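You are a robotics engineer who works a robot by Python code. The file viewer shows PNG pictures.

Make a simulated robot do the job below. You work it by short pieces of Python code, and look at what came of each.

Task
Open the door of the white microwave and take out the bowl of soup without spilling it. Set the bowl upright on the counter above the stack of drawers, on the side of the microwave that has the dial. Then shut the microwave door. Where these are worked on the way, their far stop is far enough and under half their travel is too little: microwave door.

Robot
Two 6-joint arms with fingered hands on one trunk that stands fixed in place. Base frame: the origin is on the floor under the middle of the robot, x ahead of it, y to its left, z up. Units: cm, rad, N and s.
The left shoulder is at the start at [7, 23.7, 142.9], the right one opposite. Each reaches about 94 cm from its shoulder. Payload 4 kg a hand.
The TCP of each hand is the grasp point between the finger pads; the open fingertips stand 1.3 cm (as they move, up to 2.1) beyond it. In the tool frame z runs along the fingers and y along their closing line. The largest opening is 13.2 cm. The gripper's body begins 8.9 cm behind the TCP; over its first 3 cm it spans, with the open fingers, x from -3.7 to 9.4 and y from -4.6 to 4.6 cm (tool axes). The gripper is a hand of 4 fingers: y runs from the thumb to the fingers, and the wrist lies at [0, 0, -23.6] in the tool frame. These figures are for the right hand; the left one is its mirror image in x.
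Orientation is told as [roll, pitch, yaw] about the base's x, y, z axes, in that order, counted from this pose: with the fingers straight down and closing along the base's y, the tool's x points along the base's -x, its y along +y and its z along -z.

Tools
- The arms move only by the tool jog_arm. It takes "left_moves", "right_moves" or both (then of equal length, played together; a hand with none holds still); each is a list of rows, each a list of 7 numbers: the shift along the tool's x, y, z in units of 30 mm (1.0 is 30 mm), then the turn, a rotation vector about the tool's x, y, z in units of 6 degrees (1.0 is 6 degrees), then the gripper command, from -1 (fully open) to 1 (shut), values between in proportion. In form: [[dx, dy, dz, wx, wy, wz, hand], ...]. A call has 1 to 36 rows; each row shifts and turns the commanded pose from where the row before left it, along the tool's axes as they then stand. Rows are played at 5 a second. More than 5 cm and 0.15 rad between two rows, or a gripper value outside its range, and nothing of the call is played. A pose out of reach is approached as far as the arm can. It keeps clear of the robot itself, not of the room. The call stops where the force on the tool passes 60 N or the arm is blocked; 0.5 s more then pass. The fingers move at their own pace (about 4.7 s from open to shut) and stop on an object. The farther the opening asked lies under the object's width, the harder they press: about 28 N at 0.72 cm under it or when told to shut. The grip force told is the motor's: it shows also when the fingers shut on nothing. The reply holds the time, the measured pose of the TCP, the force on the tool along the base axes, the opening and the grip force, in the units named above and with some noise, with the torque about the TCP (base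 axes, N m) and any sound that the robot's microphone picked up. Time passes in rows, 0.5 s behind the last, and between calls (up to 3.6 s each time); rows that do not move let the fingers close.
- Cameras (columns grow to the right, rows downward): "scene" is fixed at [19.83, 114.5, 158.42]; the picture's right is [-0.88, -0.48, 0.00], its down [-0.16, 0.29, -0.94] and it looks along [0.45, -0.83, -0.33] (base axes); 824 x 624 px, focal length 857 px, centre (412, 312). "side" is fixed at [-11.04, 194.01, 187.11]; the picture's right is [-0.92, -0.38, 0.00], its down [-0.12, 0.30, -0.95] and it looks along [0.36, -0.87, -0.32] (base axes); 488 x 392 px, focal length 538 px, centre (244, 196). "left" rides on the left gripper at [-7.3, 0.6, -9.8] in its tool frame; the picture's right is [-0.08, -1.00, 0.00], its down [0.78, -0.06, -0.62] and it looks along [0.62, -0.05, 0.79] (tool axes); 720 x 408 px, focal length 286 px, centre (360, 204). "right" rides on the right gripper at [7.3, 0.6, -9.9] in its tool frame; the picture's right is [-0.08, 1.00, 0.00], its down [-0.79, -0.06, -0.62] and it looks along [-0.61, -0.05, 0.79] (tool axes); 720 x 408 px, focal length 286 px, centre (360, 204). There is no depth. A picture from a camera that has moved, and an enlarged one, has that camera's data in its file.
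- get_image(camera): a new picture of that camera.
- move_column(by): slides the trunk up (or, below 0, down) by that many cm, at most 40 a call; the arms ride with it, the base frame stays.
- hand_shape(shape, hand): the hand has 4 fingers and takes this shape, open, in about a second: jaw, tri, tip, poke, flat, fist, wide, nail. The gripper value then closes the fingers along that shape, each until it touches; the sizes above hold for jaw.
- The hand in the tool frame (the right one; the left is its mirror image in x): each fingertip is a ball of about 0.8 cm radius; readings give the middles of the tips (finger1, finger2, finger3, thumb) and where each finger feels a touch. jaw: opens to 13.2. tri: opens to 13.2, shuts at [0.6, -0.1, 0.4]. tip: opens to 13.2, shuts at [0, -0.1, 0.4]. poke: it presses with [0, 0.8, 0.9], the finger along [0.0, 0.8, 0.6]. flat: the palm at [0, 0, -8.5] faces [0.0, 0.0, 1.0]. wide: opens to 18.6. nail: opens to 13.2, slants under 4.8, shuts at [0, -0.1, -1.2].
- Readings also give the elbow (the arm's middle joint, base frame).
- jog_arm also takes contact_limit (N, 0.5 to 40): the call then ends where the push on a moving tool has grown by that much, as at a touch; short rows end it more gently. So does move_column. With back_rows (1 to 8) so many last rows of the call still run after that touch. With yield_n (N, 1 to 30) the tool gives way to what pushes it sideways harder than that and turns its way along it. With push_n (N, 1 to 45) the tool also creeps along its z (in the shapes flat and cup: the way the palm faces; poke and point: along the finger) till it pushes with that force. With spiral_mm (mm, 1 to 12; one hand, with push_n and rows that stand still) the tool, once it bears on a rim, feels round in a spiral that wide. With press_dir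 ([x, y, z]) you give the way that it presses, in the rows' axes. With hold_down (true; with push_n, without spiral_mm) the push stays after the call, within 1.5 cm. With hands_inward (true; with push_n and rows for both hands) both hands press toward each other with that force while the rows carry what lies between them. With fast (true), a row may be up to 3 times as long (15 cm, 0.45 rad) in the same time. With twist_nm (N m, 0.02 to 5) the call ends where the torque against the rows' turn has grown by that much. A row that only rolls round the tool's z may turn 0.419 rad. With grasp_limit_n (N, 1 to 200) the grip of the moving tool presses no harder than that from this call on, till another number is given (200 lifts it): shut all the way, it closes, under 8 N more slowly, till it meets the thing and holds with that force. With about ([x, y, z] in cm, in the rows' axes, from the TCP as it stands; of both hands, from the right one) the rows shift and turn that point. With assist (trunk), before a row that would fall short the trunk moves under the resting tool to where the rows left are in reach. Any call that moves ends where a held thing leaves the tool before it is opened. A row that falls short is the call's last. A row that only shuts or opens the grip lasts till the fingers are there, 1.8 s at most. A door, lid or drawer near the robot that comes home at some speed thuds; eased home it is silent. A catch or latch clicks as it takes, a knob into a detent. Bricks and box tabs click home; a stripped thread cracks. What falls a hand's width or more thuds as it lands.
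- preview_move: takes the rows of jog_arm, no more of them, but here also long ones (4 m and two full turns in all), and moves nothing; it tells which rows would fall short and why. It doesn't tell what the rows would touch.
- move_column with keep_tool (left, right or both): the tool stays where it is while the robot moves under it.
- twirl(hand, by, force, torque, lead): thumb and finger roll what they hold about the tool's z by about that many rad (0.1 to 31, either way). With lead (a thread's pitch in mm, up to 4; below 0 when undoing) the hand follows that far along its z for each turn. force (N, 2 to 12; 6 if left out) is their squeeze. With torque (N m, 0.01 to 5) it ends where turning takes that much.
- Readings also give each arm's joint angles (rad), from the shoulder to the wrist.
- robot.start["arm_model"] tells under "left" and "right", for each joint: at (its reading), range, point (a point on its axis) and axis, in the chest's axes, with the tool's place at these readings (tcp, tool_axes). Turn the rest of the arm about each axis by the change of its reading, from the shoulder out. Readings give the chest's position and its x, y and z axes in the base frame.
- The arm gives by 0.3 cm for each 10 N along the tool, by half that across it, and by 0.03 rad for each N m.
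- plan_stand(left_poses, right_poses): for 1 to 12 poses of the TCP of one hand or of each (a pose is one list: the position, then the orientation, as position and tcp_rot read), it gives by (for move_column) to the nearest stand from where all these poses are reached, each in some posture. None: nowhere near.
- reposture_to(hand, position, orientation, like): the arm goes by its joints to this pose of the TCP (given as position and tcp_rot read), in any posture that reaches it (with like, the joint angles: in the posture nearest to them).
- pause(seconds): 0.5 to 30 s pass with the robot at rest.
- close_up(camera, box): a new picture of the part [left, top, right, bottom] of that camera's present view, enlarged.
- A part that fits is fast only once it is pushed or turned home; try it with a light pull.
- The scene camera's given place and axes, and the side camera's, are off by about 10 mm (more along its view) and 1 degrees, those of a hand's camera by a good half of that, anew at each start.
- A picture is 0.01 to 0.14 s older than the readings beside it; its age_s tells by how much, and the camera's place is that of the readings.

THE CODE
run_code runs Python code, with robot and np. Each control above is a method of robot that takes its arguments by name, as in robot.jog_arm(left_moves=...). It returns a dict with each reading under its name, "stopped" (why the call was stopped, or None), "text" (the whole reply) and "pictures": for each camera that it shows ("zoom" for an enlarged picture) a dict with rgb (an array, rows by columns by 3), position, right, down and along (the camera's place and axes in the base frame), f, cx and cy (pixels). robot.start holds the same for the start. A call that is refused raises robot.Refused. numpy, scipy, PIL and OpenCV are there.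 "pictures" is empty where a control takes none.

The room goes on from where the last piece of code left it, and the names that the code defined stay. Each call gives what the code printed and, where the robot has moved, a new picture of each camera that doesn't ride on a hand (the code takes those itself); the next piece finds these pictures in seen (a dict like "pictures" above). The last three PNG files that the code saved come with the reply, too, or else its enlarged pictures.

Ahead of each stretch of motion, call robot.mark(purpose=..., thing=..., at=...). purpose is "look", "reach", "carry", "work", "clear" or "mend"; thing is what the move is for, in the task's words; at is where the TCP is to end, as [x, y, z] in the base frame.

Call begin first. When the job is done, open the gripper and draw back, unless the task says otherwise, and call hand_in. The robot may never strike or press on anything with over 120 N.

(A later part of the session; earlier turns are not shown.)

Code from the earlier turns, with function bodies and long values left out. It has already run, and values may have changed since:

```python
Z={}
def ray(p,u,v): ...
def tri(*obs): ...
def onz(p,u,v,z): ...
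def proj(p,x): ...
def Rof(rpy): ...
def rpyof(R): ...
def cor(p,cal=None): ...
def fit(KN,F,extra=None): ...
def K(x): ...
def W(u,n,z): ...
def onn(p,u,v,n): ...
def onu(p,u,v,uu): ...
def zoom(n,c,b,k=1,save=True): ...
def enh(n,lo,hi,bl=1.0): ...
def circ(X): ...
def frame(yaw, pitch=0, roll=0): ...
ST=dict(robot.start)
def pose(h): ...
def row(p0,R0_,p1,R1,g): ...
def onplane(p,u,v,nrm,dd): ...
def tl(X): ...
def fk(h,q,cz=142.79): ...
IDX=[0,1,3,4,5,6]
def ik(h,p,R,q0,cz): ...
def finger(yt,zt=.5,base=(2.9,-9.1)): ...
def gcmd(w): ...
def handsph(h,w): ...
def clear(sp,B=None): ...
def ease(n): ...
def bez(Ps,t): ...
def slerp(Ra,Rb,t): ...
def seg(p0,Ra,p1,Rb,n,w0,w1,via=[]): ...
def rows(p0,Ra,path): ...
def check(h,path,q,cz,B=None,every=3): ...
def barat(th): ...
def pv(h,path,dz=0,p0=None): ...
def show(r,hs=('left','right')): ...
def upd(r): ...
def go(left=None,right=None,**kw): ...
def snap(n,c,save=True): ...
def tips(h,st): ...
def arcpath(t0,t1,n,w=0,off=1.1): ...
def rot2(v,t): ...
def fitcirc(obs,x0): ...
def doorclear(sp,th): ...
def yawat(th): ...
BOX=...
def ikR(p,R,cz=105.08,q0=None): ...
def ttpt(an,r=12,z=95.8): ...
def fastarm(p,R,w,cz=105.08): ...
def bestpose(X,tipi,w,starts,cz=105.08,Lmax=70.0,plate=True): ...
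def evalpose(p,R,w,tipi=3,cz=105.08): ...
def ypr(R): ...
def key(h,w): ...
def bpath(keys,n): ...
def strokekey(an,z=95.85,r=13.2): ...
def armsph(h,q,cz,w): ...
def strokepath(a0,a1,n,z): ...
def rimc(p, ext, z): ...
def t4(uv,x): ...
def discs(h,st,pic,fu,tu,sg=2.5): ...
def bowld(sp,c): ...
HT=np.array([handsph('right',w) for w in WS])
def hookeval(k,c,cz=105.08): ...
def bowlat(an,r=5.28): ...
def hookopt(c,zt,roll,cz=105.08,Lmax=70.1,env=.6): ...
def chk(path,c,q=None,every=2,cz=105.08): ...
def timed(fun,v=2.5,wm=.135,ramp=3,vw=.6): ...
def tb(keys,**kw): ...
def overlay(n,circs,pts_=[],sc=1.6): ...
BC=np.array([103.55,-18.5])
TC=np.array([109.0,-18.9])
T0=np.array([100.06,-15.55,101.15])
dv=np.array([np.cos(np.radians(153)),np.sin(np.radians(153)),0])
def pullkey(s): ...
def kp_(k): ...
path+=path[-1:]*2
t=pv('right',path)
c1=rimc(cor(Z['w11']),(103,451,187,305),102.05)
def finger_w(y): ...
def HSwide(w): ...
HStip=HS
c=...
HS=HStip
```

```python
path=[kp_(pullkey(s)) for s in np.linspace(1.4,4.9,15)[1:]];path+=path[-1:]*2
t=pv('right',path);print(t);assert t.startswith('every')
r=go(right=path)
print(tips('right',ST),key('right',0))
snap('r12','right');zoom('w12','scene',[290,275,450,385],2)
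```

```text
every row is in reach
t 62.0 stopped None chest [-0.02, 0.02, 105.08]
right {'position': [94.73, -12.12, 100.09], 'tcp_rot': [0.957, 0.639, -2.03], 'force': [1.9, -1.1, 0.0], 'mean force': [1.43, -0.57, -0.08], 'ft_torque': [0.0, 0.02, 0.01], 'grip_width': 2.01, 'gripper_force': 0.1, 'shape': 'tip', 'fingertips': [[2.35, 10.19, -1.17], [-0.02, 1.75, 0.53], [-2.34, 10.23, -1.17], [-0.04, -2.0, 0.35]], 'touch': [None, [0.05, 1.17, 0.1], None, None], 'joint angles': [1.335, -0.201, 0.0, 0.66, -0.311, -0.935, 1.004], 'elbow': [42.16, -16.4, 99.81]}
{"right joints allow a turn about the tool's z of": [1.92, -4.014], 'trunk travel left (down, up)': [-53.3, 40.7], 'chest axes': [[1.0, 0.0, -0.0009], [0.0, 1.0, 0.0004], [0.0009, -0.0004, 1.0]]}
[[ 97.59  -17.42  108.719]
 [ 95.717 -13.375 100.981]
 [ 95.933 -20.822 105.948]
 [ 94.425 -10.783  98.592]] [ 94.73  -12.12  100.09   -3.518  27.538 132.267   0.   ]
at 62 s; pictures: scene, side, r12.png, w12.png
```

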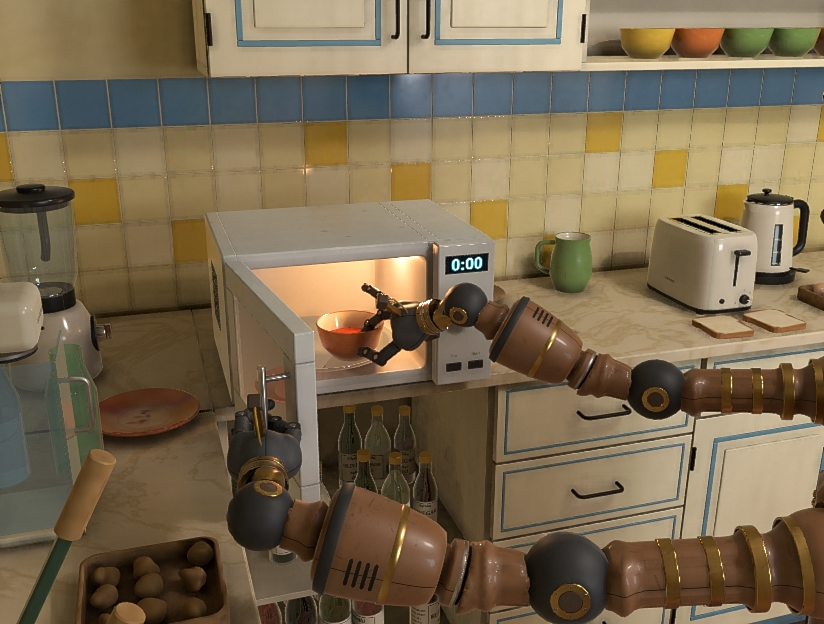

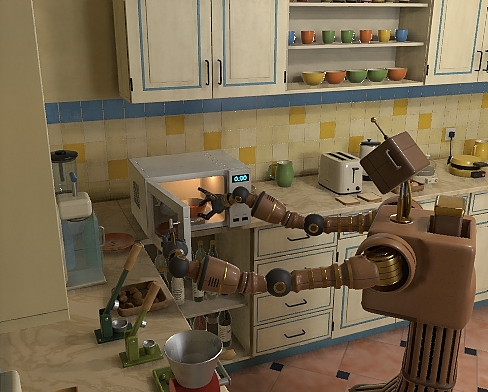

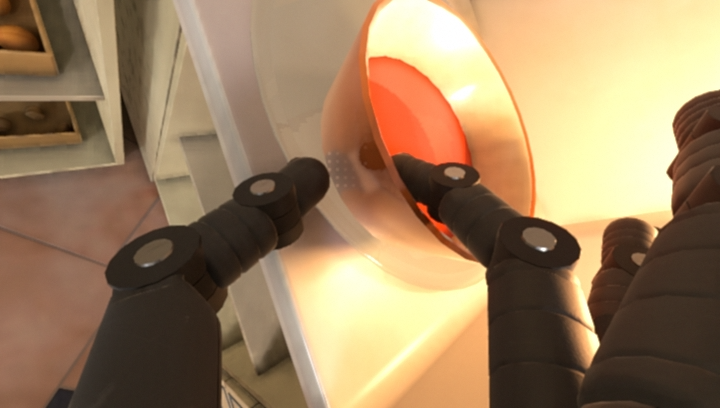

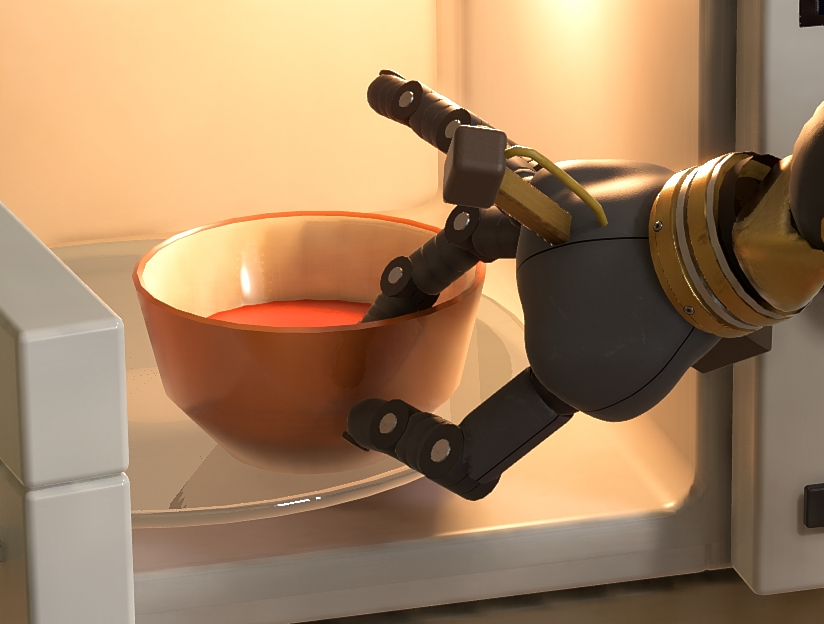

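```python
c2=rimc(cor(Z['w12']),(132,487,211,332),102.05);print(c2,np.linalg.norm(c2[:2]-TC),tips('right',ST)[1,:2]-c2[:2])
x,f_=fitcirc([(cor(Z['r12']),[(371,8),(359,50),(362,100),(380,160),(410,213),(445,247),(535,200),(526,130),(490,55),(445,8)]),(cor(Z['w12']),[(132,274),(170,238),(240,216),(310,211),(400,219),(487,268),(440,311),(370,328),(290,332),(200,322),(150,301)])],[100,-16,102,6.6]);print(x,f_.round(1))
BC=(c2[:2]+x[:2])/2
HS=HSwide
for pit in(9,11,13):
  for yaw in(-10,-8,-6):
    R=frame(yaw,pit,180);p=np.r_[BC,99.05]-.8*R[:,2]+.15*R[:,1];sp,L,cl,pl,bd=hookeval(np.r_[p,yaw,pit,180,15.5],BC);n=min(cl,key=cl.get)
    print(pit,yaw,p.round(2),'L %.2f'%L,n,'%.1f'%cl[n],'floor %.1f pl %.1f bowl %.1f'%(cl['floor'],pl,bd.min()))
HS=HStip
```

```text
[ 99.876 -15.636   6.585] 9.689890855272639 [-4.159  2.262]
[100.014 -15.771 102.046   6.626] [ 1.8 -1.  -1.4 -1.  -0.6 -2.1  4.1  5.2  4.2  2.7 -2.3 -3.2 -0.5 -1.5 -2.7  0.3  2.7  2.6  1.6  1.8 -0.1]
9 -10 [ 99.14 -15.71  99.18] L 70.37 panel 1.5 floor 2.0 pl 0.5 bowl 0.8
9 -8 [ 99.14 -15.74  99.18] L 70.11 panel 1.0 floor 2.0 pl 0.5 bowl 0.8
9 -6 [ 99.14 -15.77  99.18] L 69.89 panel 0.6 floor 1.8 pl 0.5 bowl 0.8
11 -10 [ 99.15 -15.72  99.2 ] L 70.49 panel 1.5 floor 2.1 pl 0.6 bowl 0.6
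11 -8 [ 99.15 -15.74  99.2 ] L 70.23 panel 1.1 floor 2.1 pl 0.6 bowl 0.6
11 -6 [ 99.15 -15.77  99.2 ] L 70.01 panel 0.6 floor 2.1 pl 0.6 bowl 0.6
13 -10 [ 99.15 -15.72  99.23] L 70.65 panel 1.6 floor 2.1 pl 0.7 bowl 0.5
13 -8 [ 99.15 -15.74  99.23] L 70.39 panel 1.1 floor 2.1 pl 0.7 bowl 0.5
13 -6 [ 99.15 -15.77  99.23] L 70.17 panel 0.7 floor 2.1 pl 0.7 bowl 0.5
at 62 s; pictures: none, as the robot has not moved
```

```python
k0=pullkey(5.35);c=BC+.45*dv[:2]
km=np.array([96.8,-14.2,102.3,-8,16,155,9.5])
path=[kp_(pullkey(s)) for s in(5.12,5.35)]+tb([k0,k0+[.1,-.1,1.8,0,-1,0,1.5],[95.6,-13,103,-6,20,142,7],km],v=.9,vw=.6,ramp=2)
chk(path[1:],c)
HS=HSwide;sp,L,cl,pl,bd=hookeval(np.r_[km[:6],18.6],c);print(min(cl.values()),pl,bd.min());HS=HStip
t=pv('right',path);print(len(path),t)
```

```text
0 [ 94.3 -11.9 100.1  -2.6  27.9 132.    2. ] L 68.05 panel 1.6 plate 3.0 bowl 0.03 14 [ 1.31 -0.2   0.7  -0.29 -0.96  0.97] 
2 [ 94.4 -11.9 100.7  -2.8  27.4 132.4   2.6] L 68.06 panel 1.6 plate 3.3 bowl 0.56 35 [ 1.32 -0.2   0.7  -0.29 -0.95  0.98] 
4 [ 94.6 -12.2 101.5  -3.4  25.8 134.3   3.7] L 68.06 panel 1.6 plate 3.7 bowl 0.48 35 [ 1.32 -0.2   0.7  -0.31 -0.93  1.03] 
6 [ 95.  -12.5 102.   -4.2  23.9 137.2   4.9] L 68.09 panel 1.6 plate 3.8 bowl 0.34 35 [ 1.32 -0.2   0.7  -0.34 -0.9   1.1 ] 
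8 [ 95.4 -12.8 102.3  -5.1  21.9 140.7   6. ] L 68.16 panel 1.7 plate 3.8 bowl 0.18 35 [ 1.32 -0.2   0.69 -0.37 -0.86  1.2 ] 
10 [ 95.8 -13.2 102.5  -6.1  19.9 144.8   7.2] L 68.28 right 1.6 plate 3.7 bowl 0.02 35 [ 1.32 -0.2   0.68 -0.41 -0.82  1.3 ] 
12 [ 96.3 -13.7 102.5  -7.   17.9 149.5   8.3] L 68.46 right 1.4 plate 3.6 bowl -0.14 35 [ 1.31 -0.2   0.65 -0.46 -0.77  1.43] 
14 [ 96.7 -14.1 102.3  -7.8  16.3 154.    9.3] L 68.68 right 1.3 plate 3.5 bowl -0.25 35 [ 1.32 -0.19  0.63 -0.5  -0.73  1.55] 
15 [ 96.8 -14.2 102.3  -8.   16.  155.    9.5] L 68.72 right 1.3 plate 3.5 bowl -0.27 35 [ 1.32 -0.19  0.62 -0.51 -0.72  1.58] 
0.8437729402523146 4.701853916312406 3.1956836705568916
17 every row is in reach
at 62 s; pictures: scene, side
```

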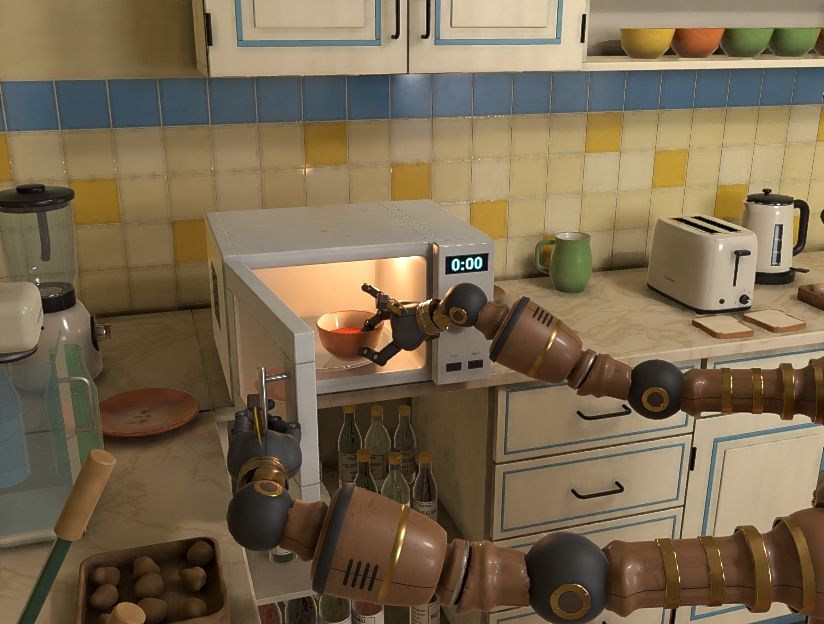

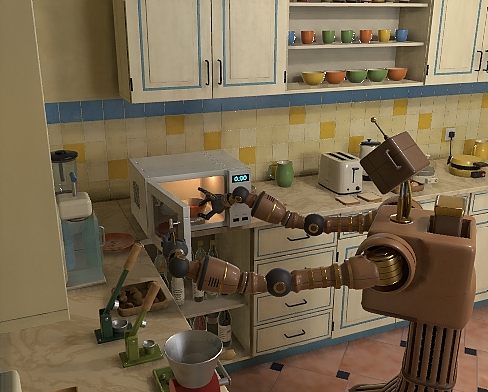

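```python
km=np.array([95.2,-12.5,101.6,-5,19,143,8])
path=[kp_(pullkey(s)) for s in(5.12,5.35)]+tb([k0,k0+[0,-.1,1.0,0,-1,0,1.8],[94.6,-12.2,101.8,-4,23,137,6],km],v=.9,vw=.55,ramp=2)
chk(path[1:],c,every=3)
HS=HSwide;o=[hookeval(np.r_[km[:6],w],c) for w in(10,14,18.6)];print([(min(x[2].values()),x[3],x[4][9:18].min(),x[4][27:].min()) for x in o]);HS=HStip
t=pv('right',path);print(len(path),t);assert t.startswith('every')
assert min(hookeval(np.r_[p,ypr(R),w],c)[4].min() for p,R,w in path[3:])>.3 and o[-1][3]>-5
if o[-1][3]>.3:
    robot.mark(purpose='reach',thing='bowl of soup',at=[98.8,-15.5,99.2])
    r=go(right=path)
    r=upd(robot.hand_shape(shape='wide',hand='right'));show(r,['right'])
    snap('r13','right');zoom('w13','scene',[290,275,450,385],2)
```

```text
0 [ 94.3 -11.9 100.1  -2.6  27.9 132.    2. ] L 68.05 panel 1.6 plate 3.0 bowl 0.03 14 [ 1.31 -0.2   0.7  -0.29 -0.96  0.97] 
3 [ 94.3 -11.9 100.6  -2.8  27.  132.5   3.1] L 67.94 panel 1.6 plate 3.3 bowl 0.80 35 [ 1.31 -0.2   0.71 -0.3  -0.95  0.98] 
6 [ 94.5 -12.1 101.2  -3.4  24.9 134.9   4.7] L 67.74 panel 1.7 plate 3.5 bowl 1.07 35 [ 1.3  -0.2   0.73 -0.32 -0.93  1.04] 
9 [ 94.8 -12.3 101.6  -4.2  22.1 138.5   6.4] L 67.57 panel 1.9 plate 3.5 bowl 1.28 35 [ 1.28 -0.21  0.75 -0.36 -0.88  1.13] 
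12 [ 95.1 -12.5 101.6  -4.9  19.4 142.5   7.8] L 67.51 panel 2.0 plate 3.2 bowl 1.45 35 [ 1.26 -0.21  0.76 -0.4  -0.83  1.23] 
13 [ 95.2 -12.5 101.6  -5.   19.  143.    8. ] L 67.51 panel 2.0 plate 3.2 bowl 1.47 35 [ 1.26 -0.21  0.76 -0.41 -0.82  1.24] 
[(2.046354630537702, np.float64(3.226025829989969), np.float64(2.6067286700358823), np.float64(2.3828603838019564)), (2.046354630537702, np.float64(4.0411108053431875), np.float64(3.2259142313147082), np.float64(4.2667907119744735)), (1.5827373813466252, np.float64(6.42501446455721), np.float64(4.582402763695752), np.float64(4.842495977747282))]
15 every row is in reach
t 65.4 stopped None chest [-0.03, 0.03, 105.07]
right {'position': [95.14, -12.4, 101.74], 'tcp_rot': [1.042, 0.854, -2.064], 'force': [-0.5, 0.0, 0.2], 'ft_torque': [0.01, -0.01, 0.03], 'grip_width': 7.84, 'gripper_force': 0.1, 'shape': 'tip', 'fingertips': [[2.35, 10.19, -1.17], [0.02, 4.79, 0.41], [-2.34, 10.23, -1.17], [0.02, -4.9, 0.38]], 'joint angles': [1.26, -0.209, 0.0, 0.763, -0.391, -0.827, 1.229], 'elbow': [40.92, -16.41, 97.3]}
{"right joints allow a turn about the tool's z of": [1.745, -4.189], 'trunk travel left (down, up)': [-53.3, 40.7], 'chest axes': [[1.0, 0.0, -0.0008], [0.0, 1.0, 0.0003], [0.0008, -0.0003, 1.0]]}
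t 66.3 stopped None chest [-0.03, 0.03, 105.08]
right {'position': [95.14, -12.42, 101.75], 'tcp_rot': [1.045, 0.852, -2.064], 'force': [0.2, 0.6, -0.1], 'ft_torque': [0.02, -0.04, 0.0], 'grip_width': 15.14, 'gripper_force': 0.1, 'shape': 'wide', 'fingertips': [[2.35, 10.19, -1.17], [0.03, 10.14, -1.22], [-2.34, 10.23, -1.17], [0.03, -9.42, -1.07]], 'joint angles': [1.26, -0.209, 0.0, 0.763, -0.391, -0.827, 1.227], 'elbow': [40.92, -16.41, 97.3]}
{'trunk travel left (down, up)': [-53.3, 40.7], 'chest axes': [[1.0, 0.0, -0.0008], [0.0, 1.0, 0.0003], [0.0008, -0.0003, 1.0]]}
at 66 s; pictures: scene, side, r13.png, w13.png
```

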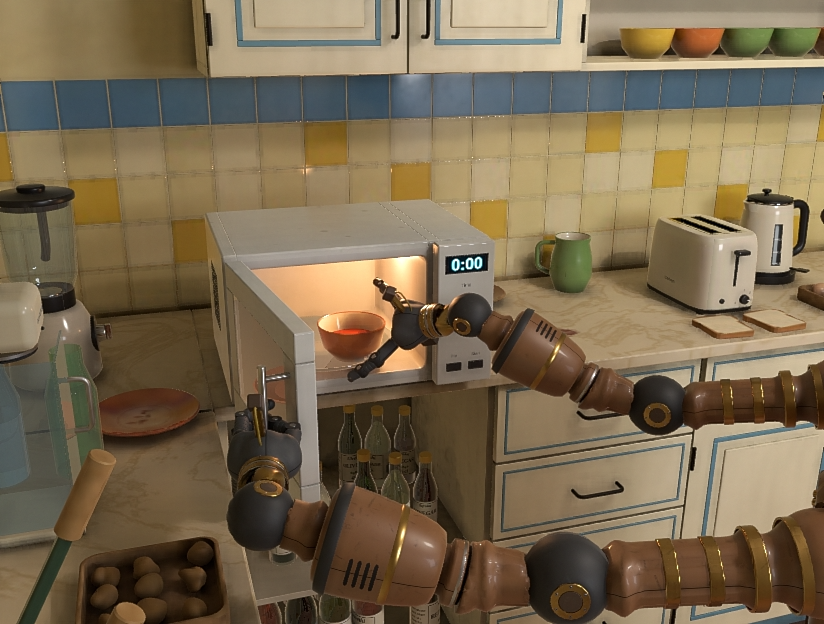

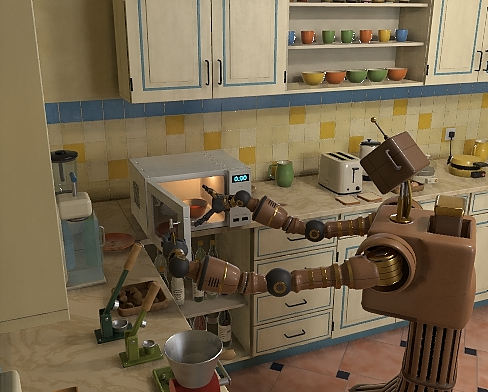

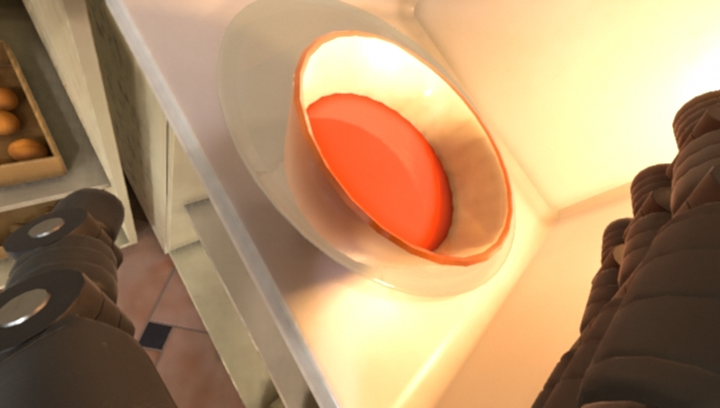

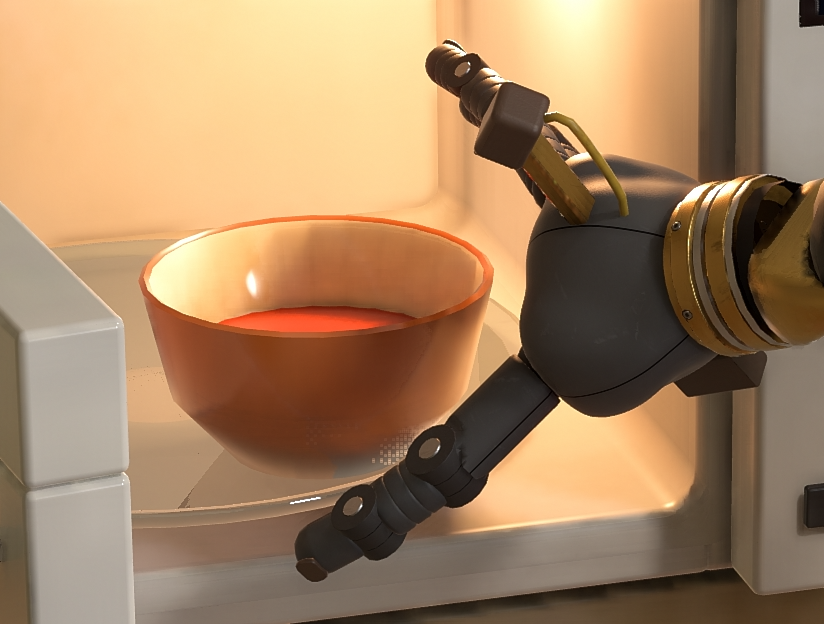

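```python
HS=HSwide
WMAX={'left':13.2,'right':18.6}
def rows(p0,Ra,path,h='right'):
    o=[]
    for p,R,w in path: o.append([float(v) for v in row(p0,Ra,p,R,np.clip(1-2*w/WMAX[h],-1,1))]);p0,Ra=np.array(p),R
    return o
def go(left=None,right=None,**kw):
    a={}
    if left: a['left_moves']=rows(*pose('left'),left,'left')
    if right: a['right_moves']=rows(*pose('right'),right,'right')
    r=upd(robot.jog_arm(**a,**kw));show(r,[h for h,x in(('left',left),('right',right)) if x]);return r
c2=rimc(cor(Z['w13']),(138,494,214,337),102.05);print(c2)
x,f_=fitcirc([(cor(Z['r13']),[(350,31),(305,50),(293,90),(308,145),(345,198),(400,243),(460,265),(503,242),(512,200),(485,125),(420,58)]),(cor(Z['w13']),[(138,280),(180,240),(250,219),(320,214),(420,225),(494,272),(450,314),(380,332),(300,337),(210,328),(160,308)])],[100,-16,102,6.6]);print(x,f_.round(1))
BC=(c2[:2]+x[:2])/2
R=frame(-8,11,180);kg=np.r_[np.r_[BC,99.05]-.6*R[:,2]+.15*R[:,1],-8,11,180,16]
k0=key('right',18.6)
path=tb([k0,[95.8,-13.6,100.6,-8,14,175,18.6],kg+[-1.5,.3,.2,0,0,0,2],kg],v=.9,wm=.11,ramp=2)
chk(path,BC);t=pv('right',path);print(len(path),t);assert t.startswith('every')
ev=[hookeval(np.r_[p,ypr(R),w],BC) for p,R,w in path]
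if max(e[1] for e in ev)<70.15 and min(e[4].min() for e in ev)>.35 and min(min(e[2].values()) for e in ev)>.7:
    robot.mark(purpose='reach',thing='bowl of soup',at=[float(v) for v in kg[:3]])
    r=go(right=path)
    T=tips('right',ST);print(T,np.linalg.norm(T[:,:2]-BC,axis=1))
    snap('r14','right');zoom('w14','scene',[290,275,450,385],2)
```

```text
[ 99.436 -15.376   6.595]
[ 99.591 -15.546 102.001   6.643] [ 1.8  0.8  1.2  0.  -2.1 -3.2  0.4  1.   2.3  3.2  2.2 -2.4 -2.5  0.3 -0.2 -1.6 -0.1  1.7  1.8  1.3  1.7 -0.5]
0 [ 95.2 -12.5 101.7  -4.9  19.  144.9  18.6] L 67.48 right 1.5 plate 6.5 bowl 3.33 5 [ 1.26 -0.21  0.76 -0.4  -0.82  1.27] 
2 [ 95.5 -12.9 101.3  -5.9  17.2 154.7  18.6] L 67.51 right 0.8 plate 6.2 bowl 2.57 8 [ 1.24 -0.21  0.76 -0.44 -0.78  1.48] 
4 [ 96.1 -13.7 100.6  -7.   14.8 166.6  18.4] L 67.77 right 0.4 plate 4.7 bowl 2.18 14 [ 1.23 -0.2   0.73 -0.5  -0.71  1.75] 
6 [ 97.2 -14.7  99.8  -7.8  12.3 176.5  17.7] L 68.54 right 0.5 plate 2.0 bowl 1.97 23 [ 1.25 -0.19  0.64 -0.58 -0.61  2.01] 
8 [ 98.4 -15.4  99.3  -8.   11.1 179.8  16.6] L 69.58 panel 1.0 plate 0.8 bowl 0.92 36 [ 1.31 -0.17  0.49 -0.66 -0.52  2.18] 
10 [ 98.9 -15.5  99.2  -8.   11.  180.   16. ] L 70.03 panel 1.1 plate 0.6 bowl 0.44 36 [ 1.35 -0.17  0.39 -0.71 -0.47  2.25] 
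11 every row is in reach
at 66 s; pictures: scene, side
```

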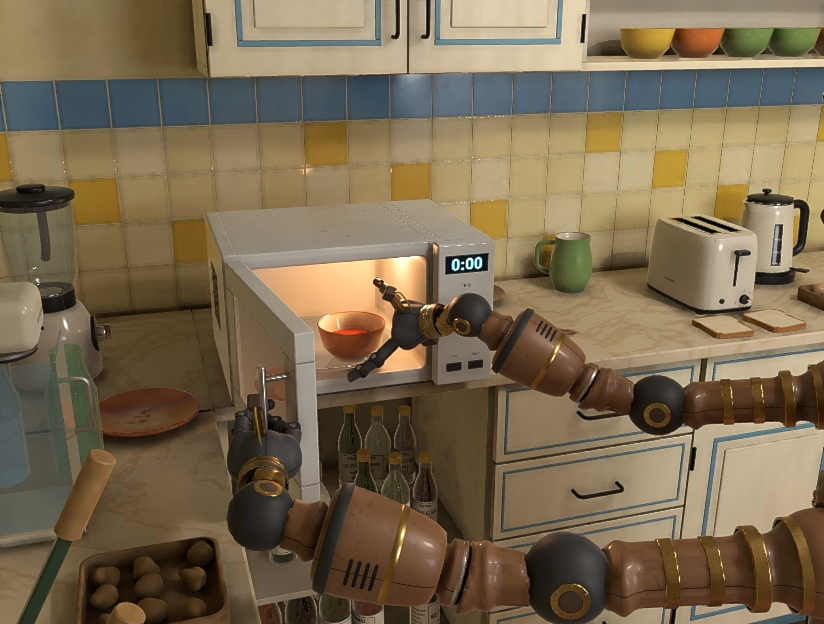

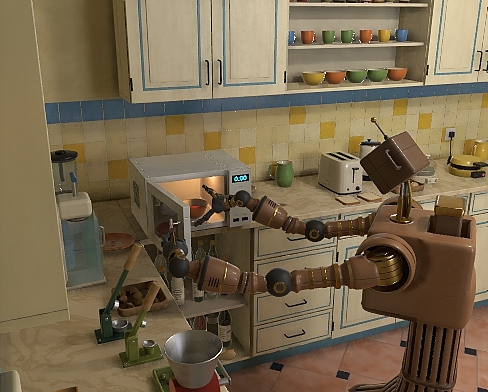

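```python
path=tb([k0,[96.6,-13.2,100.8,-6,14,170,17],kg+[-.8,.3,.2,0,0,0,.5],kg],v=.8,wm=.09,ramp=2)
chk(path,BC);t=pv('right',path);print(len(path),t);assert t.startswith('every')
ev=[hookeval(np.r_[p,ypr(R),w],BC) for p,R,w in path]
if max(e[1] for e in ev)<70.15 and min(e[4].min() for e in ev)>.35 and min(min(e[2].values()) for e in ev)>.7:
    robot.mark(purpose='reach',thing='bowl of soup',at=[float(v) for v in kg[:3]])
    r=go(right=path)
    T=tips('right',ST);print(T,np.linalg.norm(T[:,:2]-BC,axis=1))
    snap('r14','right');zoom('w14','scene',[290,275,450,385],2)
```

```text
0 [ 95.2 -12.5 101.7  -4.7  19.  144.5  18.5] L 67.52 right 1.5 plate 6.5 bowl 3.31 5 [ 1.26 -0.21  0.76 -0.4  -0.82  1.26] 
2 [ 95.7 -12.8 101.4  -5.2  17.4 152.6  18. ] L 67.72 right 1.2 plate 5.8 bowl 2.17 8 [ 1.25 -0.21  0.74 -0.43 -0.77  1.43] 
4 [ 96.4 -13.3 100.8  -5.9  15.3 162.3  17.5] L 68.10 right 1.0 plate 5.0 bowl 1.59 8 [ 1.25 -0.2   0.7  -0.47 -0.7   1.65] 
6 [ 97.3 -14.2 100.2  -6.9  13.1 171.8  16.9] L 68.69 right 1.0 plate 3.0 bowl 1.08 14 [ 1.27 -0.19  0.63 -0.54 -0.62  1.9 ] 
8 [ 98.3 -15.1  99.4  -7.8  11.4 178.6  16.3] L 69.49 panel 1.1 plate 1.1 bowl 1.05 36 [ 1.31 -0.17  0.51 -0.64 -0.53  2.13] 
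10 [ 98.9 -15.5  99.2  -8.   11.  180.   16. ] L 70.03 panel 1.1 plate 0.6 bowl 0.44 36 [ 1.35 -0.17  0.39 -0.71 -0.47  2.25] 
11 every row is in reach
t 69.1 stopped None chest [-0.03, 0.02, 105.07]
right {'position': [98.98, -15.55, 99.22], 'tcp_rot': [-0.006, 1.376, 2.999], 'force': [-0.2, 1.0, 0.2], 'ft_torque': [0.06, 0.01, 0.04], 'grip_width': 16.22, 'gripper_force': 0.2, 'shape': 'wide', 'fingertips': [[2.37, 8.82, -0.45], [0.0, 8.74, -0.37], [-2.28, 8.77, -0.33], [0.04, -8.88, -0.55]], 'joint angles': [1.347, -0.168, 0.0, 0.414, -0.696, -0.485, 2.229], 'elbow': [42.3, -17.81, 100.33]}
{"right joints allow a turn about the tool's z of": [0.698, -5.236], 'trunk travel left (down, up)': [-53.3, 40.7], 'chest axes': [[1.0, 0.0, -0.0008], [0.0, 1.0, 0.0004], [0.0008, -0.0004, 1.0]]}
[[ 97.795 -24.293 101.622]
 [ 97.429 -24.159  99.281]
 [ 97.027 -24.131  97.037]
 [ 99.663  -6.681  99.376]] [8.997 8.944 9.02  8.782]
at 69 s; pictures: scene, side, r14.png, w14.png
```

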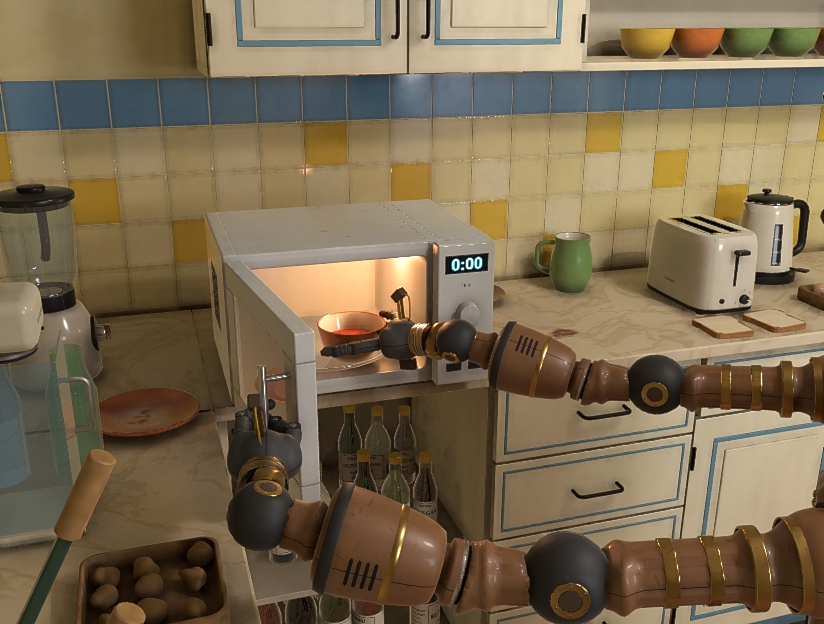

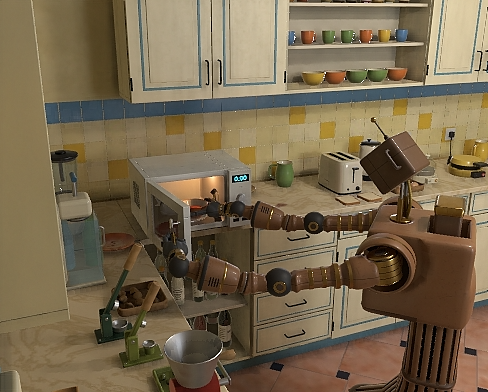

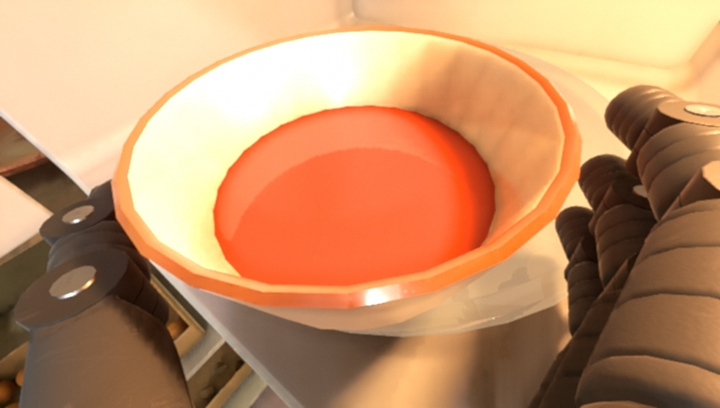

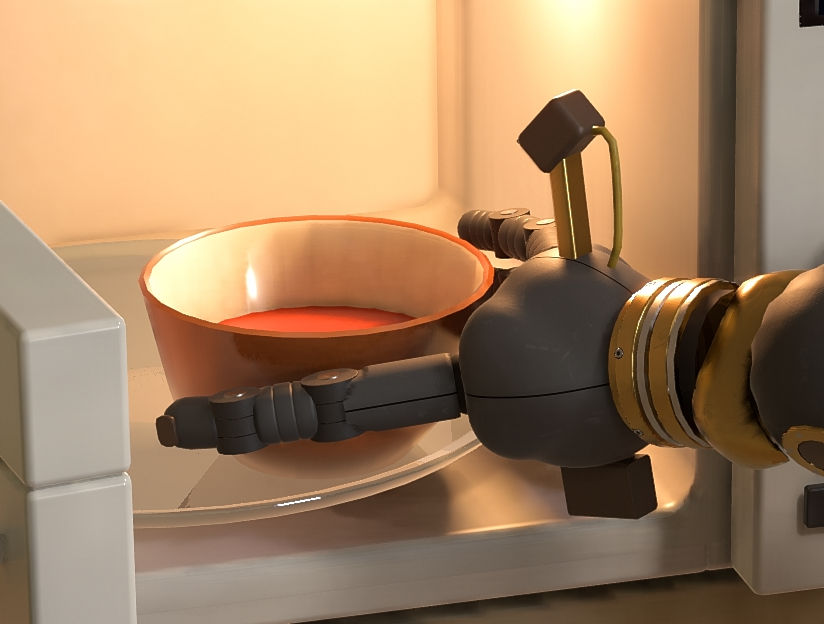

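```python
rp14=[(111,190),(140,118),(220,60),(350,27),(480,43),(555,88),(582,150),(560,212),(480,272),(370,304),(260,305),(160,266)]
x,f_=fitcirc([(cor(Z['r14']),rp14),(cor(Z['w14']),[(138,280),(180,240),(250,219),(320,214),(420,225),(494,272),(450,314),(380,332),(300,337),(210,328),(160,308)])],[100,-16,102,6.6]);print(x,f_.round(1))
p,R=pose('right');print(R.T@(np.r_[x[:2],99]-p))
pg=np.array([98.97,-15.58,99.03]);Rg=frame(-8,11,180)
r=go(right=[(pg,Rg,w) for w in(15.3,14.6,14,13.5,13,12.5,12,11.5)]+[(pg,Rg,0)]*3,grasp_limit_n=16)
T=tips('right',ST);print(T,np.linalg.norm(T[:,:2]-BC,axis=1))
snap('r15','right');zoom('w15','scene',[290,275,450,385],2)
```

```text
[ 99.578 -15.44  102.141   6.706] [ 3.3  4.   4.3  4.4  2.5  2.3  2.7  2.1 -1.2 -2.9 -1.7 -2.3 -5.1 -6.2 -3.1 -3.3 -4.5 -0.5  3.8  3.9  3.3  3.3  0.2]
[-0.104 -0.19   0.609]
t 73.0 stopped None chest [-0.02, 0.02, 105.08]
right {'position': [98.81, -15.56, 98.78], 'tcp_rot': [-0.012, 1.378, 2.982], 'force': [1.7, -0.8, 0.9], 'mean force': [0.18, 0.18, 0.12], 'ft_torque': [0.08, 0.0, -0.02], 'grip_width': 11.02, 'gripper_force': 16.5, 'shape': 'wide', 'fingertips': [[2.3, 6.61, 0.48], [-0.02, 6.06, 0.57], [-2.32, 5.53, 0.74], [0.01, -6.37, 0.47]], 'touch': [[2.4, 6.36, -1.36], [0.06, 5.63, -0.4], None, [0.21, -5.53, 0.6]], 'joint angles': [1.346, -0.168, 0.0, 0.407, -0.724, -0.482, 2.26], 'elbow': [42.03, -17.47, 100.43]}
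{"right joints allow a turn about the tool's z of": [0.698, -5.236], 'trunk travel left (down, up)': [-53.3, 40.7], 'chest axes': [[1.0, 0.0, -0.0009], [0.0, 1.0, 0.0004], [0.0009, -0.0004, 1.0]]}
[[ 98.738 -22.237 100.93 ]
 [ 98.467 -21.635  98.637]
 [ 98.275 -21.066  96.348]
 [100.206  -9.328  98.714]] [6.82  6.262 5.74  6.173]
at 73 s; pictures: scene, side, r15.png, w15.png
```

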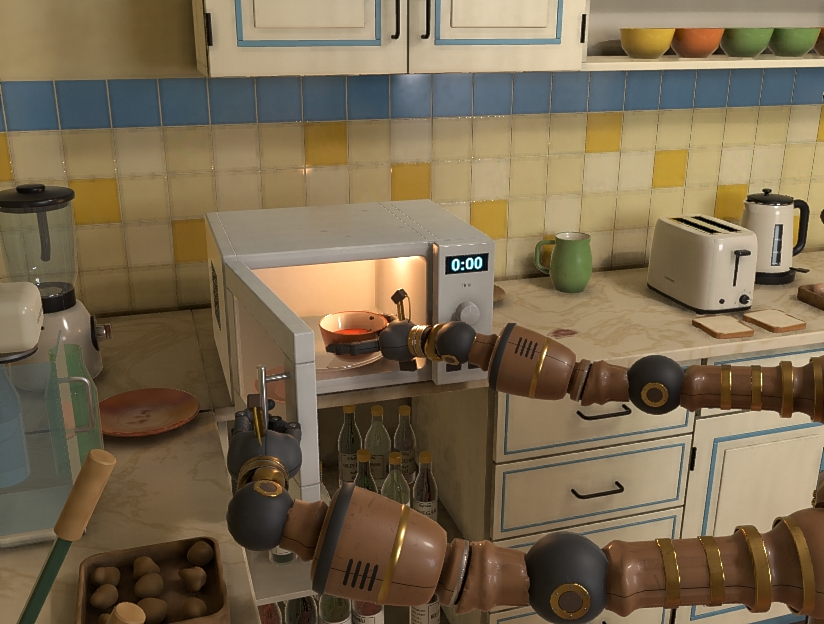

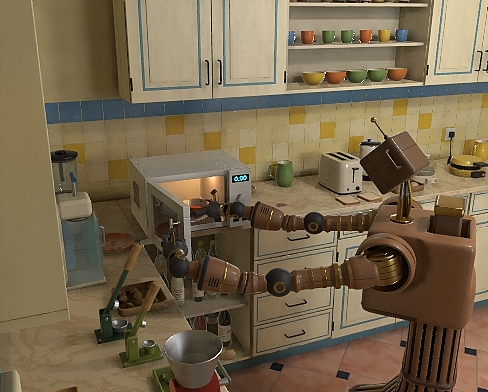

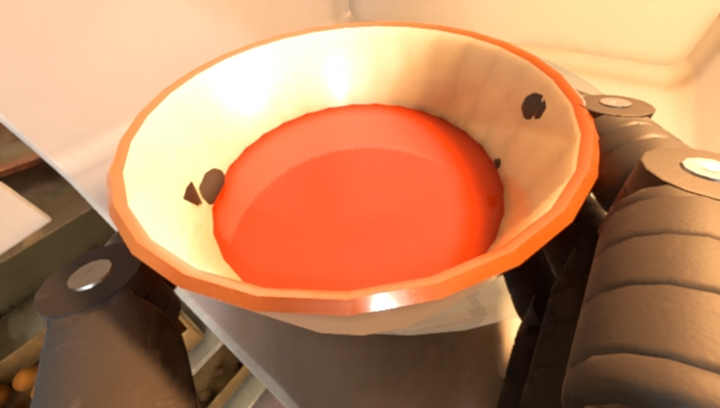

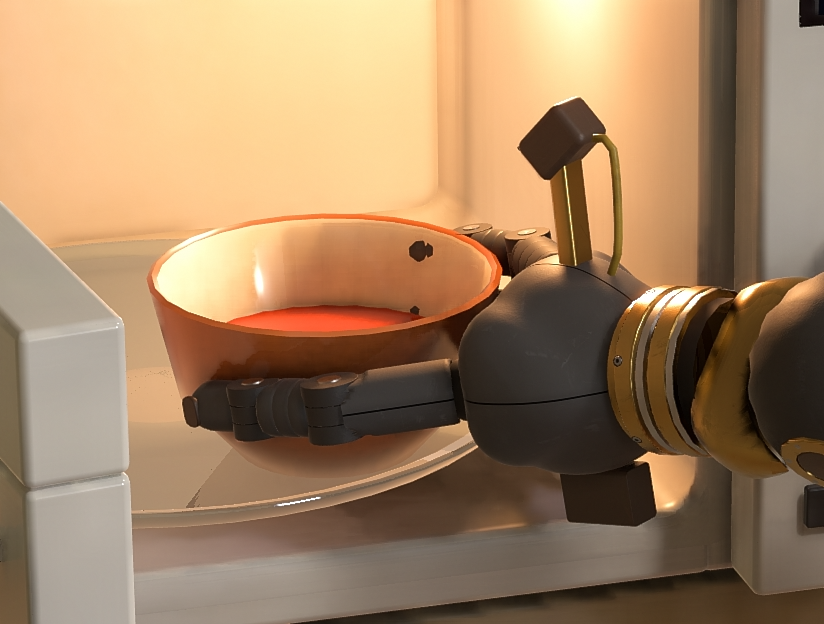

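```python
from scipy.interpolate import CubicSpline
STg=dict(ST)
PL=W(15.5,-87,0)
KEYS=np.array([[97.4,-14.7,101.3,-7],[90,-8.3,102,3],[80,-7,102,16],[69.3,-12.5,102,11],[63,-24,101.5,-3],[64,-39,99.5,-19],[PL[0],PL[1],95.6,-32]])
ss=np.r_[0,np.cumsum(np.linalg.norm(np.diff(KEYS[:,:3],axis=0),axis=1))];cs=CubicSpline(ss/ss[-1],KEYS,bc_type='natural')
carry=timed(lambda t:np.r_[cs(t),11,180,0],v=2.7,ramp=5)
def bowlsph(p,R):
    c=p+.4*R[:,2];t=np.linspace(0,2*np.pi,24)
    return np.vstack([np.c_[c[0]+r_*np.cos(t),c[1]+r_*np.sin(t),np.full(24,p[2]+dz),np.zeros(24)] for r_,dz in[(6.6,3.25),(5.55,-1.4),(3.4,-3.6)]])
q=np.array(ST['right_joint angles'])
for i,(p,R,w) in enumerate(carry):
    q,e=ik('right',p,R,q,105.08);cl=clear(armsph('right',q,105.08,11.5),BOX);cb=clear(bowlsph(p,R),BOX);n=min(cl,key=cl.get);m=min(cb,key=cb.get)
    if i%2==0 or i==len(carry)-1: print(i,p.round(1),q[IDX].round(2),round(e,2),n,round(cl[n],1),'| bowl',m,round(cb[m],1))
lift=tb([np.r_[key('right',0)],[98.7,-15.4,100.8,-8,11,180,0],np.r_[KEYS[0],11,180,0]],v=.7,ramp=2)
t=pv('right',lift[-1:]+carry[1:]);print(len(carry),t);t2=pv('right',lift);print(t2)
if t2.startswith('every'):
    robot.mark(purpose='carry',thing='bowl of soup',at=[float(PL[0]),float(PL[1]),94.0])
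    r=go(right=lift+lift[-1:]*2)
    snap('r16','right');zoom('w16','scene',[290,275,450,385],2)
```

```text
0 [ 97.1 -14.4 101.3] [ 1.25 -0.19  0.68 -0.54 -0.61  2.02] 0.0 panel 1.3 | bowl floor 3.6
2 [ 95.6 -12.8 101.5] [ 1.18 -0.21  0.81 -0.48 -0.66  1.93] 0.0 panel 2.0 | bowl floor 3.8
4 [ 92.8 -10.1 101.8] [ 1.08 -0.25  1.02 -0.38 -0.75  1.79] 0.0 right 2.3 | bowl floor 4.1
6 [ 88.2  -7.6 102. ] [ 0.95 -0.29  1.29 -0.21 -0.87  1.57] 0.0 panel 2.6 | bowl floor 5.2
8 [ 83.1  -6.8 102. ] [ 0.83 -0.29  1.53 -0.03 -1.01  1.39] 0.0 panel 3.0 | bowl panel 4.7
10 [ 77.9  -7.5 102. ] [ 0.73 -0.29  1.75  0.05 -1.14  1.32] 0.0 dial 3.4 | bowl dial 4.8
12 [ 73.1  -9.6 102. ] [ 0.63 -0.31  1.95  0.02 -1.24  1.3 ] 0.0 dial 3.3 | bowl dial 3.9
14 [ 69.  -12.8 102. ] [ 0.56 -0.32  2.12 -0.05 -1.32  1.31] 0.0 dial 4.2 | bowl dial 4.0
16 [ 65.8 -16.9 101.9] [ 0.51 -0.28  2.24 -0.09 -1.38  1.36] 0.0 panel 7.0 | bowl dial 3.8
18 [ 63.7 -21.7 101.7] [ 0.48 -0.15  2.33 -0.1  -1.42  1.47] 0.0 panel 9.7 | bowl dial 4.7
20 [ 62.5 -26.8 101.3] [ 0.46  0.05  2.36 -0.07 -1.45  1.64] 0.0 counter 10.4 | bowl panel 5.4
22 [ 62.4 -32.  100.7] [ 0.43  0.26  2.35 -0.04 -1.43  1.83] 0.0 counter 8.2 | bowl panel 7.0
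24 [ 63.3 -37.1  99.9] [ 0.41  0.43  2.29 -0.03 -1.39  1.98] 0.0 counter 6.2 | bowl counter 5.8
26 [ 65.4 -41.7  98.8] [ 0.41  0.52  2.18 -0.05 -1.32  2.08] 0.0 counter 5.1 | bowl counter 4.7
28 [ 68.3 -45.9  97.4] [ 0.45  0.52  2.03 -0.11 -1.24  2.11] 0.0 counter 3.7 | bowl counter 3.3
30 [ 70.8 -48.7  96.3] [ 0.49  0.51  1.9  -0.17 -1.17  2.13] 0.0 counter 2.6 | bowl counter 2.2
32 [ 72.2 -50.3  95.7] [ 0.52  0.49  1.82 -0.2  -1.13  2.13] 0.0 counter 1.4 | bowl counter 1.6
33 [ 72.5 -50.6  95.6] [ 0.53  0.49  1.8  -0.21 -1.12  2.14] 0.0 counter 1.3 | bowl counter 1.5
34 right hand would fall short: row 12, 13, 14, 15 (row 12: the arm would meet the robot's body; short by 2.6 cm and 0.0 rad; another posture of the arm reaches the last pose; with assist the robot looks for a place from which the rows are in reach)
every row is in reach
t 74.8 stopped None chest [0.17, -0.07, 105.0]
right {'position': [97.45, -14.71, 101.36], 'tcp_rot': [0.011, 1.379, 3.034], 'force': [0.6, -0.7, -5.0], 'mean force': [0.14, 0.03, -4.49], 'ft_torque': [0.0, 0.04, 0.04], 'grip_width': 10.91, 'gripper_force': 15.7, 'shape': 'wide', 'fingertips': [[2.3, 6.61, 0.48], [-0.02, 6.06, 0.57], [-2.32, 5.53, 0.74], [0.01, -6.37, 0.47]], 'touch': [[2.38, 6.17, -1.1], [0.08, 5.74, -0.4], None, [0.18, -5.61, 0.55]], 'joint angles': [1.262, -0.182, 0.0, 0.649, -0.546, -0.599, 2.033], 'elbow': [41.58, -17.1, 97.1]}
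{"right joints allow a turn about the tool's z of": [0.873, -5.061], 'trunk travel left (down, up)': [-53.3, 40.7], 'chest axes': [[1.0, 0.0, -0.0012], [0.0, 1.0, 0.0004], [0.0012, -0.0004, 1.0]]}
at 75 s; pictures: scene, side, r16.png, w16.png
```

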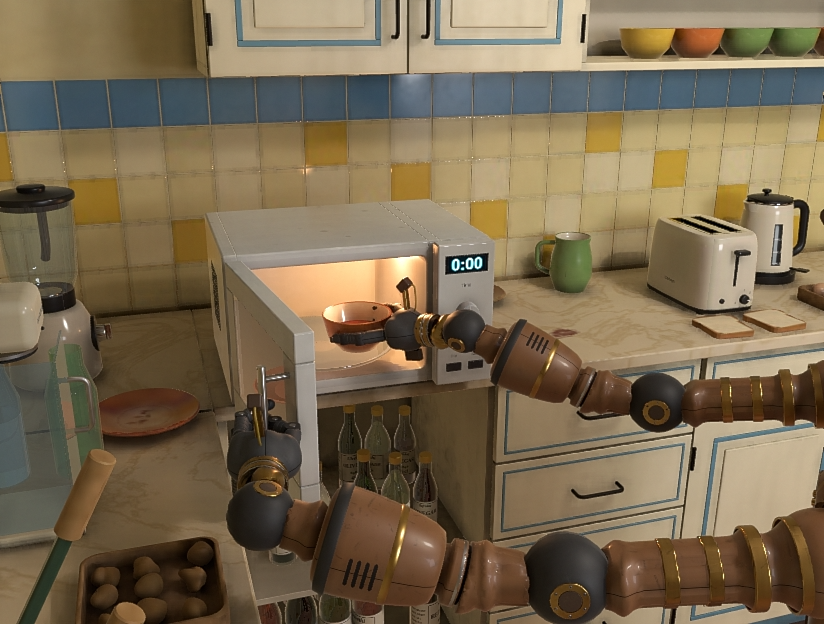

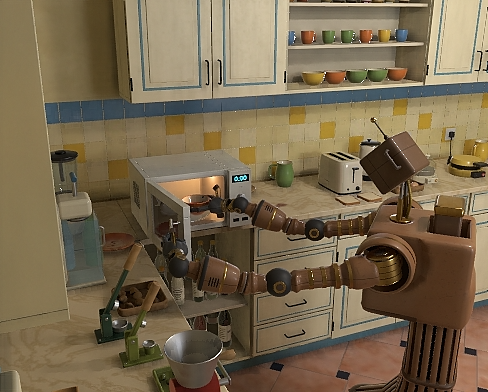

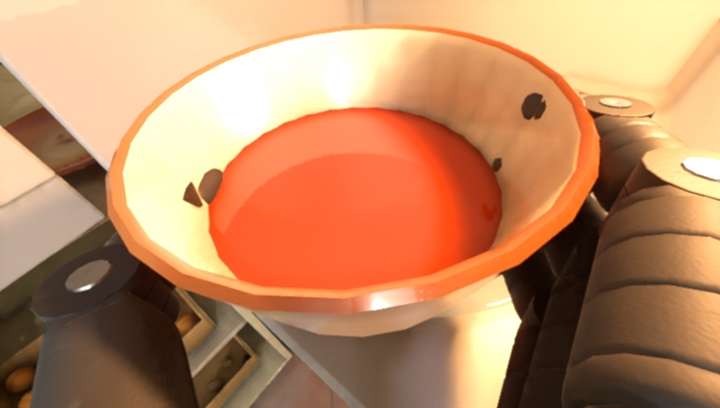

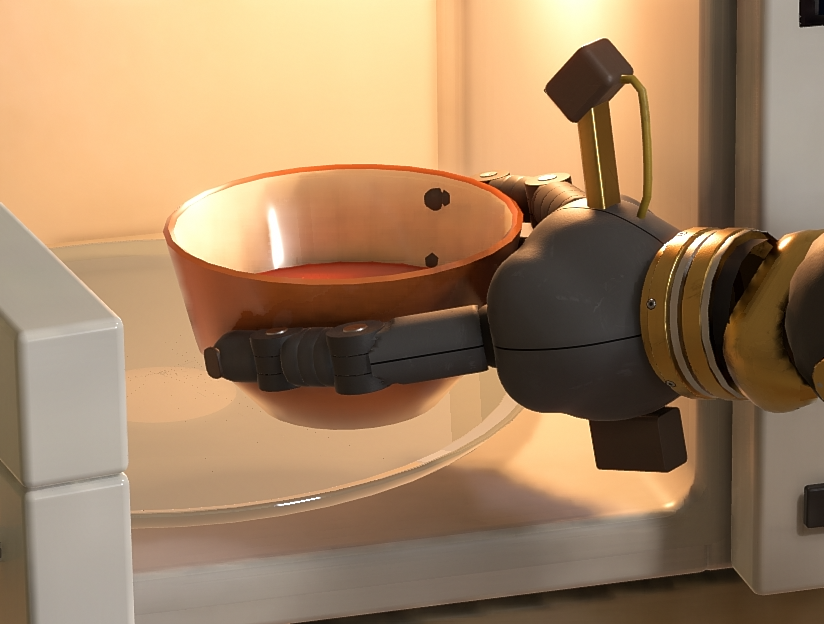

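```python
KEYS=np.array([[97.4,-14.7,101.3,-7],[90,-8.3,102,3],[80,-7,102,19],[69.3,-12.5,102,21],[63.2,-24,101.5,4],[64.3,-39,99.5,-17],[PL[0],PL[1],95.8,-32]])
ss=np.r_[0,np.cumsum(np.linalg.norm(np.diff(KEYS[:,:3],axis=0),axis=1))];cs=CubicSpline(ss/ss[-1],KEYS,bc_type='natural')
carry=timed(lambda t:np.r_[cs(t),11,180,0],v=2.6,ramp=6)
q=np.array(ST['right_joint angles']);mn=[]
for i,(p,R,w) in enumerate(carry):
    q,e=ik('right',p,R,q,105.08);cl=clear(armsph('right',q,105.08,11.5),BOX);cb=clear(bowlsph(p,R),BOX);n=min(cl,key=cl.get);m=min(cb,key=cb.get);mn.append(min(cl[n],cb[m]))
    if i%3==0 or i==len(carry)-1: print(i,p.round(1),q[IDX].round(2),round(e,2),n,round(cl[n],1),'| bowl',m,round(cb[m],1))
t=pv('right',carry);print(len(carry),t)
if t.startswith('every') and min(mn)>1.1:
    r=go(right=carry)
    snap('r17','right');zoom('w17','scene',[470,260,650,400],2)
```

```text
0 [ 97.2 -14.4 101.3] [ 1.25 -0.19  0.67 -0.54 -0.61  2.03] 0.0 panel 1.2 | bowl floor 3.6
3 [ 94.9 -12.1 101.6] [ 1.15 -0.22  0.87 -0.46 -0.69  1.9 ] 0.0 right 2.2 | bowl floor 3.9
6 [ 89.8  -8.2 102. ] [ 0.99 -0.28  1.2  -0.28 -0.82  1.64] 0.0 panel 2.7 | bowl floor 4.5
9 [ 82.4  -6.8 102. ] [ 0.82 -0.27  1.56  0.04 -1.03  1.35] 0.0 panel 3.0 | bowl panel 4.7
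12 [ 75.1  -8.5 102. ] [ 0.69 -0.21  1.85  0.23 -1.23  1.28] 0.0 dial 3.0 | bowl dial 4.3
15 [ 69.  -12.8 102. ] [ 0.59 -0.13  2.1   0.27 -1.36  1.35] 0.0 dial 3.7 | bowl dial 4.1
18 [ 64.8 -19.1 101.8] [ 0.51  0.01  2.27  0.21 -1.41  1.5 ] 0.0 panel 6.9 | bowl dial 4.0
21 [ 62.8 -26.3 101.3] [ 0.45  0.21  2.35  0.13 -1.42  1.71] 0.0 counter 10.2 | bowl panel 5.1
24 [ 62.9 -33.8 100.4] [ 0.41  0.43  2.32  0.08 -1.38  1.94] 0.0 counter 7.2 | bowl counter 6.9
27 [ 65.2 -40.9  99.1] [ 0.41  0.54  2.19 -0.   -1.31  2.07] 0.0 counter 5.3 | bowl counter 5.0
30 [ 69.1 -46.6  97.3] [ 0.46  0.53  1.99 -0.11 -1.21  2.11] 0.0 counter 3.6 | bowl counter 3.2
33 [ 71.8 -49.8  96.1] [ 0.51  0.5   1.84 -0.18 -1.15  2.13] 0.0 counter 1.8 | bowl counter 2.0
35 [ 72.5 -50.6  95.8] [ 0.53  0.49  1.8  -0.2  -1.13  2.13] 0.0 counter 1.5 | bowl counter 1.7
36 every row is in reach
t 82.5 stopped None chest [0.15, -0.1, 105.0]
right {'position': [72.57, -50.62, 95.88], 'tcp_rot': [-0.004, 1.378, 2.583], 'force': [0.3, -0.2, -4.5], 'ft_torque': [0.0, 0.01, 0.01], 'grip_width': 10.62, 'gripper_force': 15.8, 'shape': 'wide', 'fingertips': [[2.31, 6.53, 0.51], [0.01, 5.97, 0.65], [-2.32, 5.3, 0.67], [0.01, -6.32, 0.42]], 'touch': [[2.4, 6.23, -1.07], [0.06, 5.61, -0.36], None, [0.21, -5.7, 0.5]], 'joint angles': [0.532, 0.497, 0.0, 1.806, -0.194, -1.127, 2.133], 'elbow': [25.73, -41.07, 79.34]}
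{"right joints allow a turn about the tool's z of": [0.873, -5.061], 'trunk travel left (down, up)': [-53.3, 40.7], 'chest axes': [[1.0, 0.0, -0.001], [0.0, 1.0, 0.0008], [0.001, -0.0008, 1.0]]}
at 82 s; pictures: scene, side, r17.png, w17.png
```

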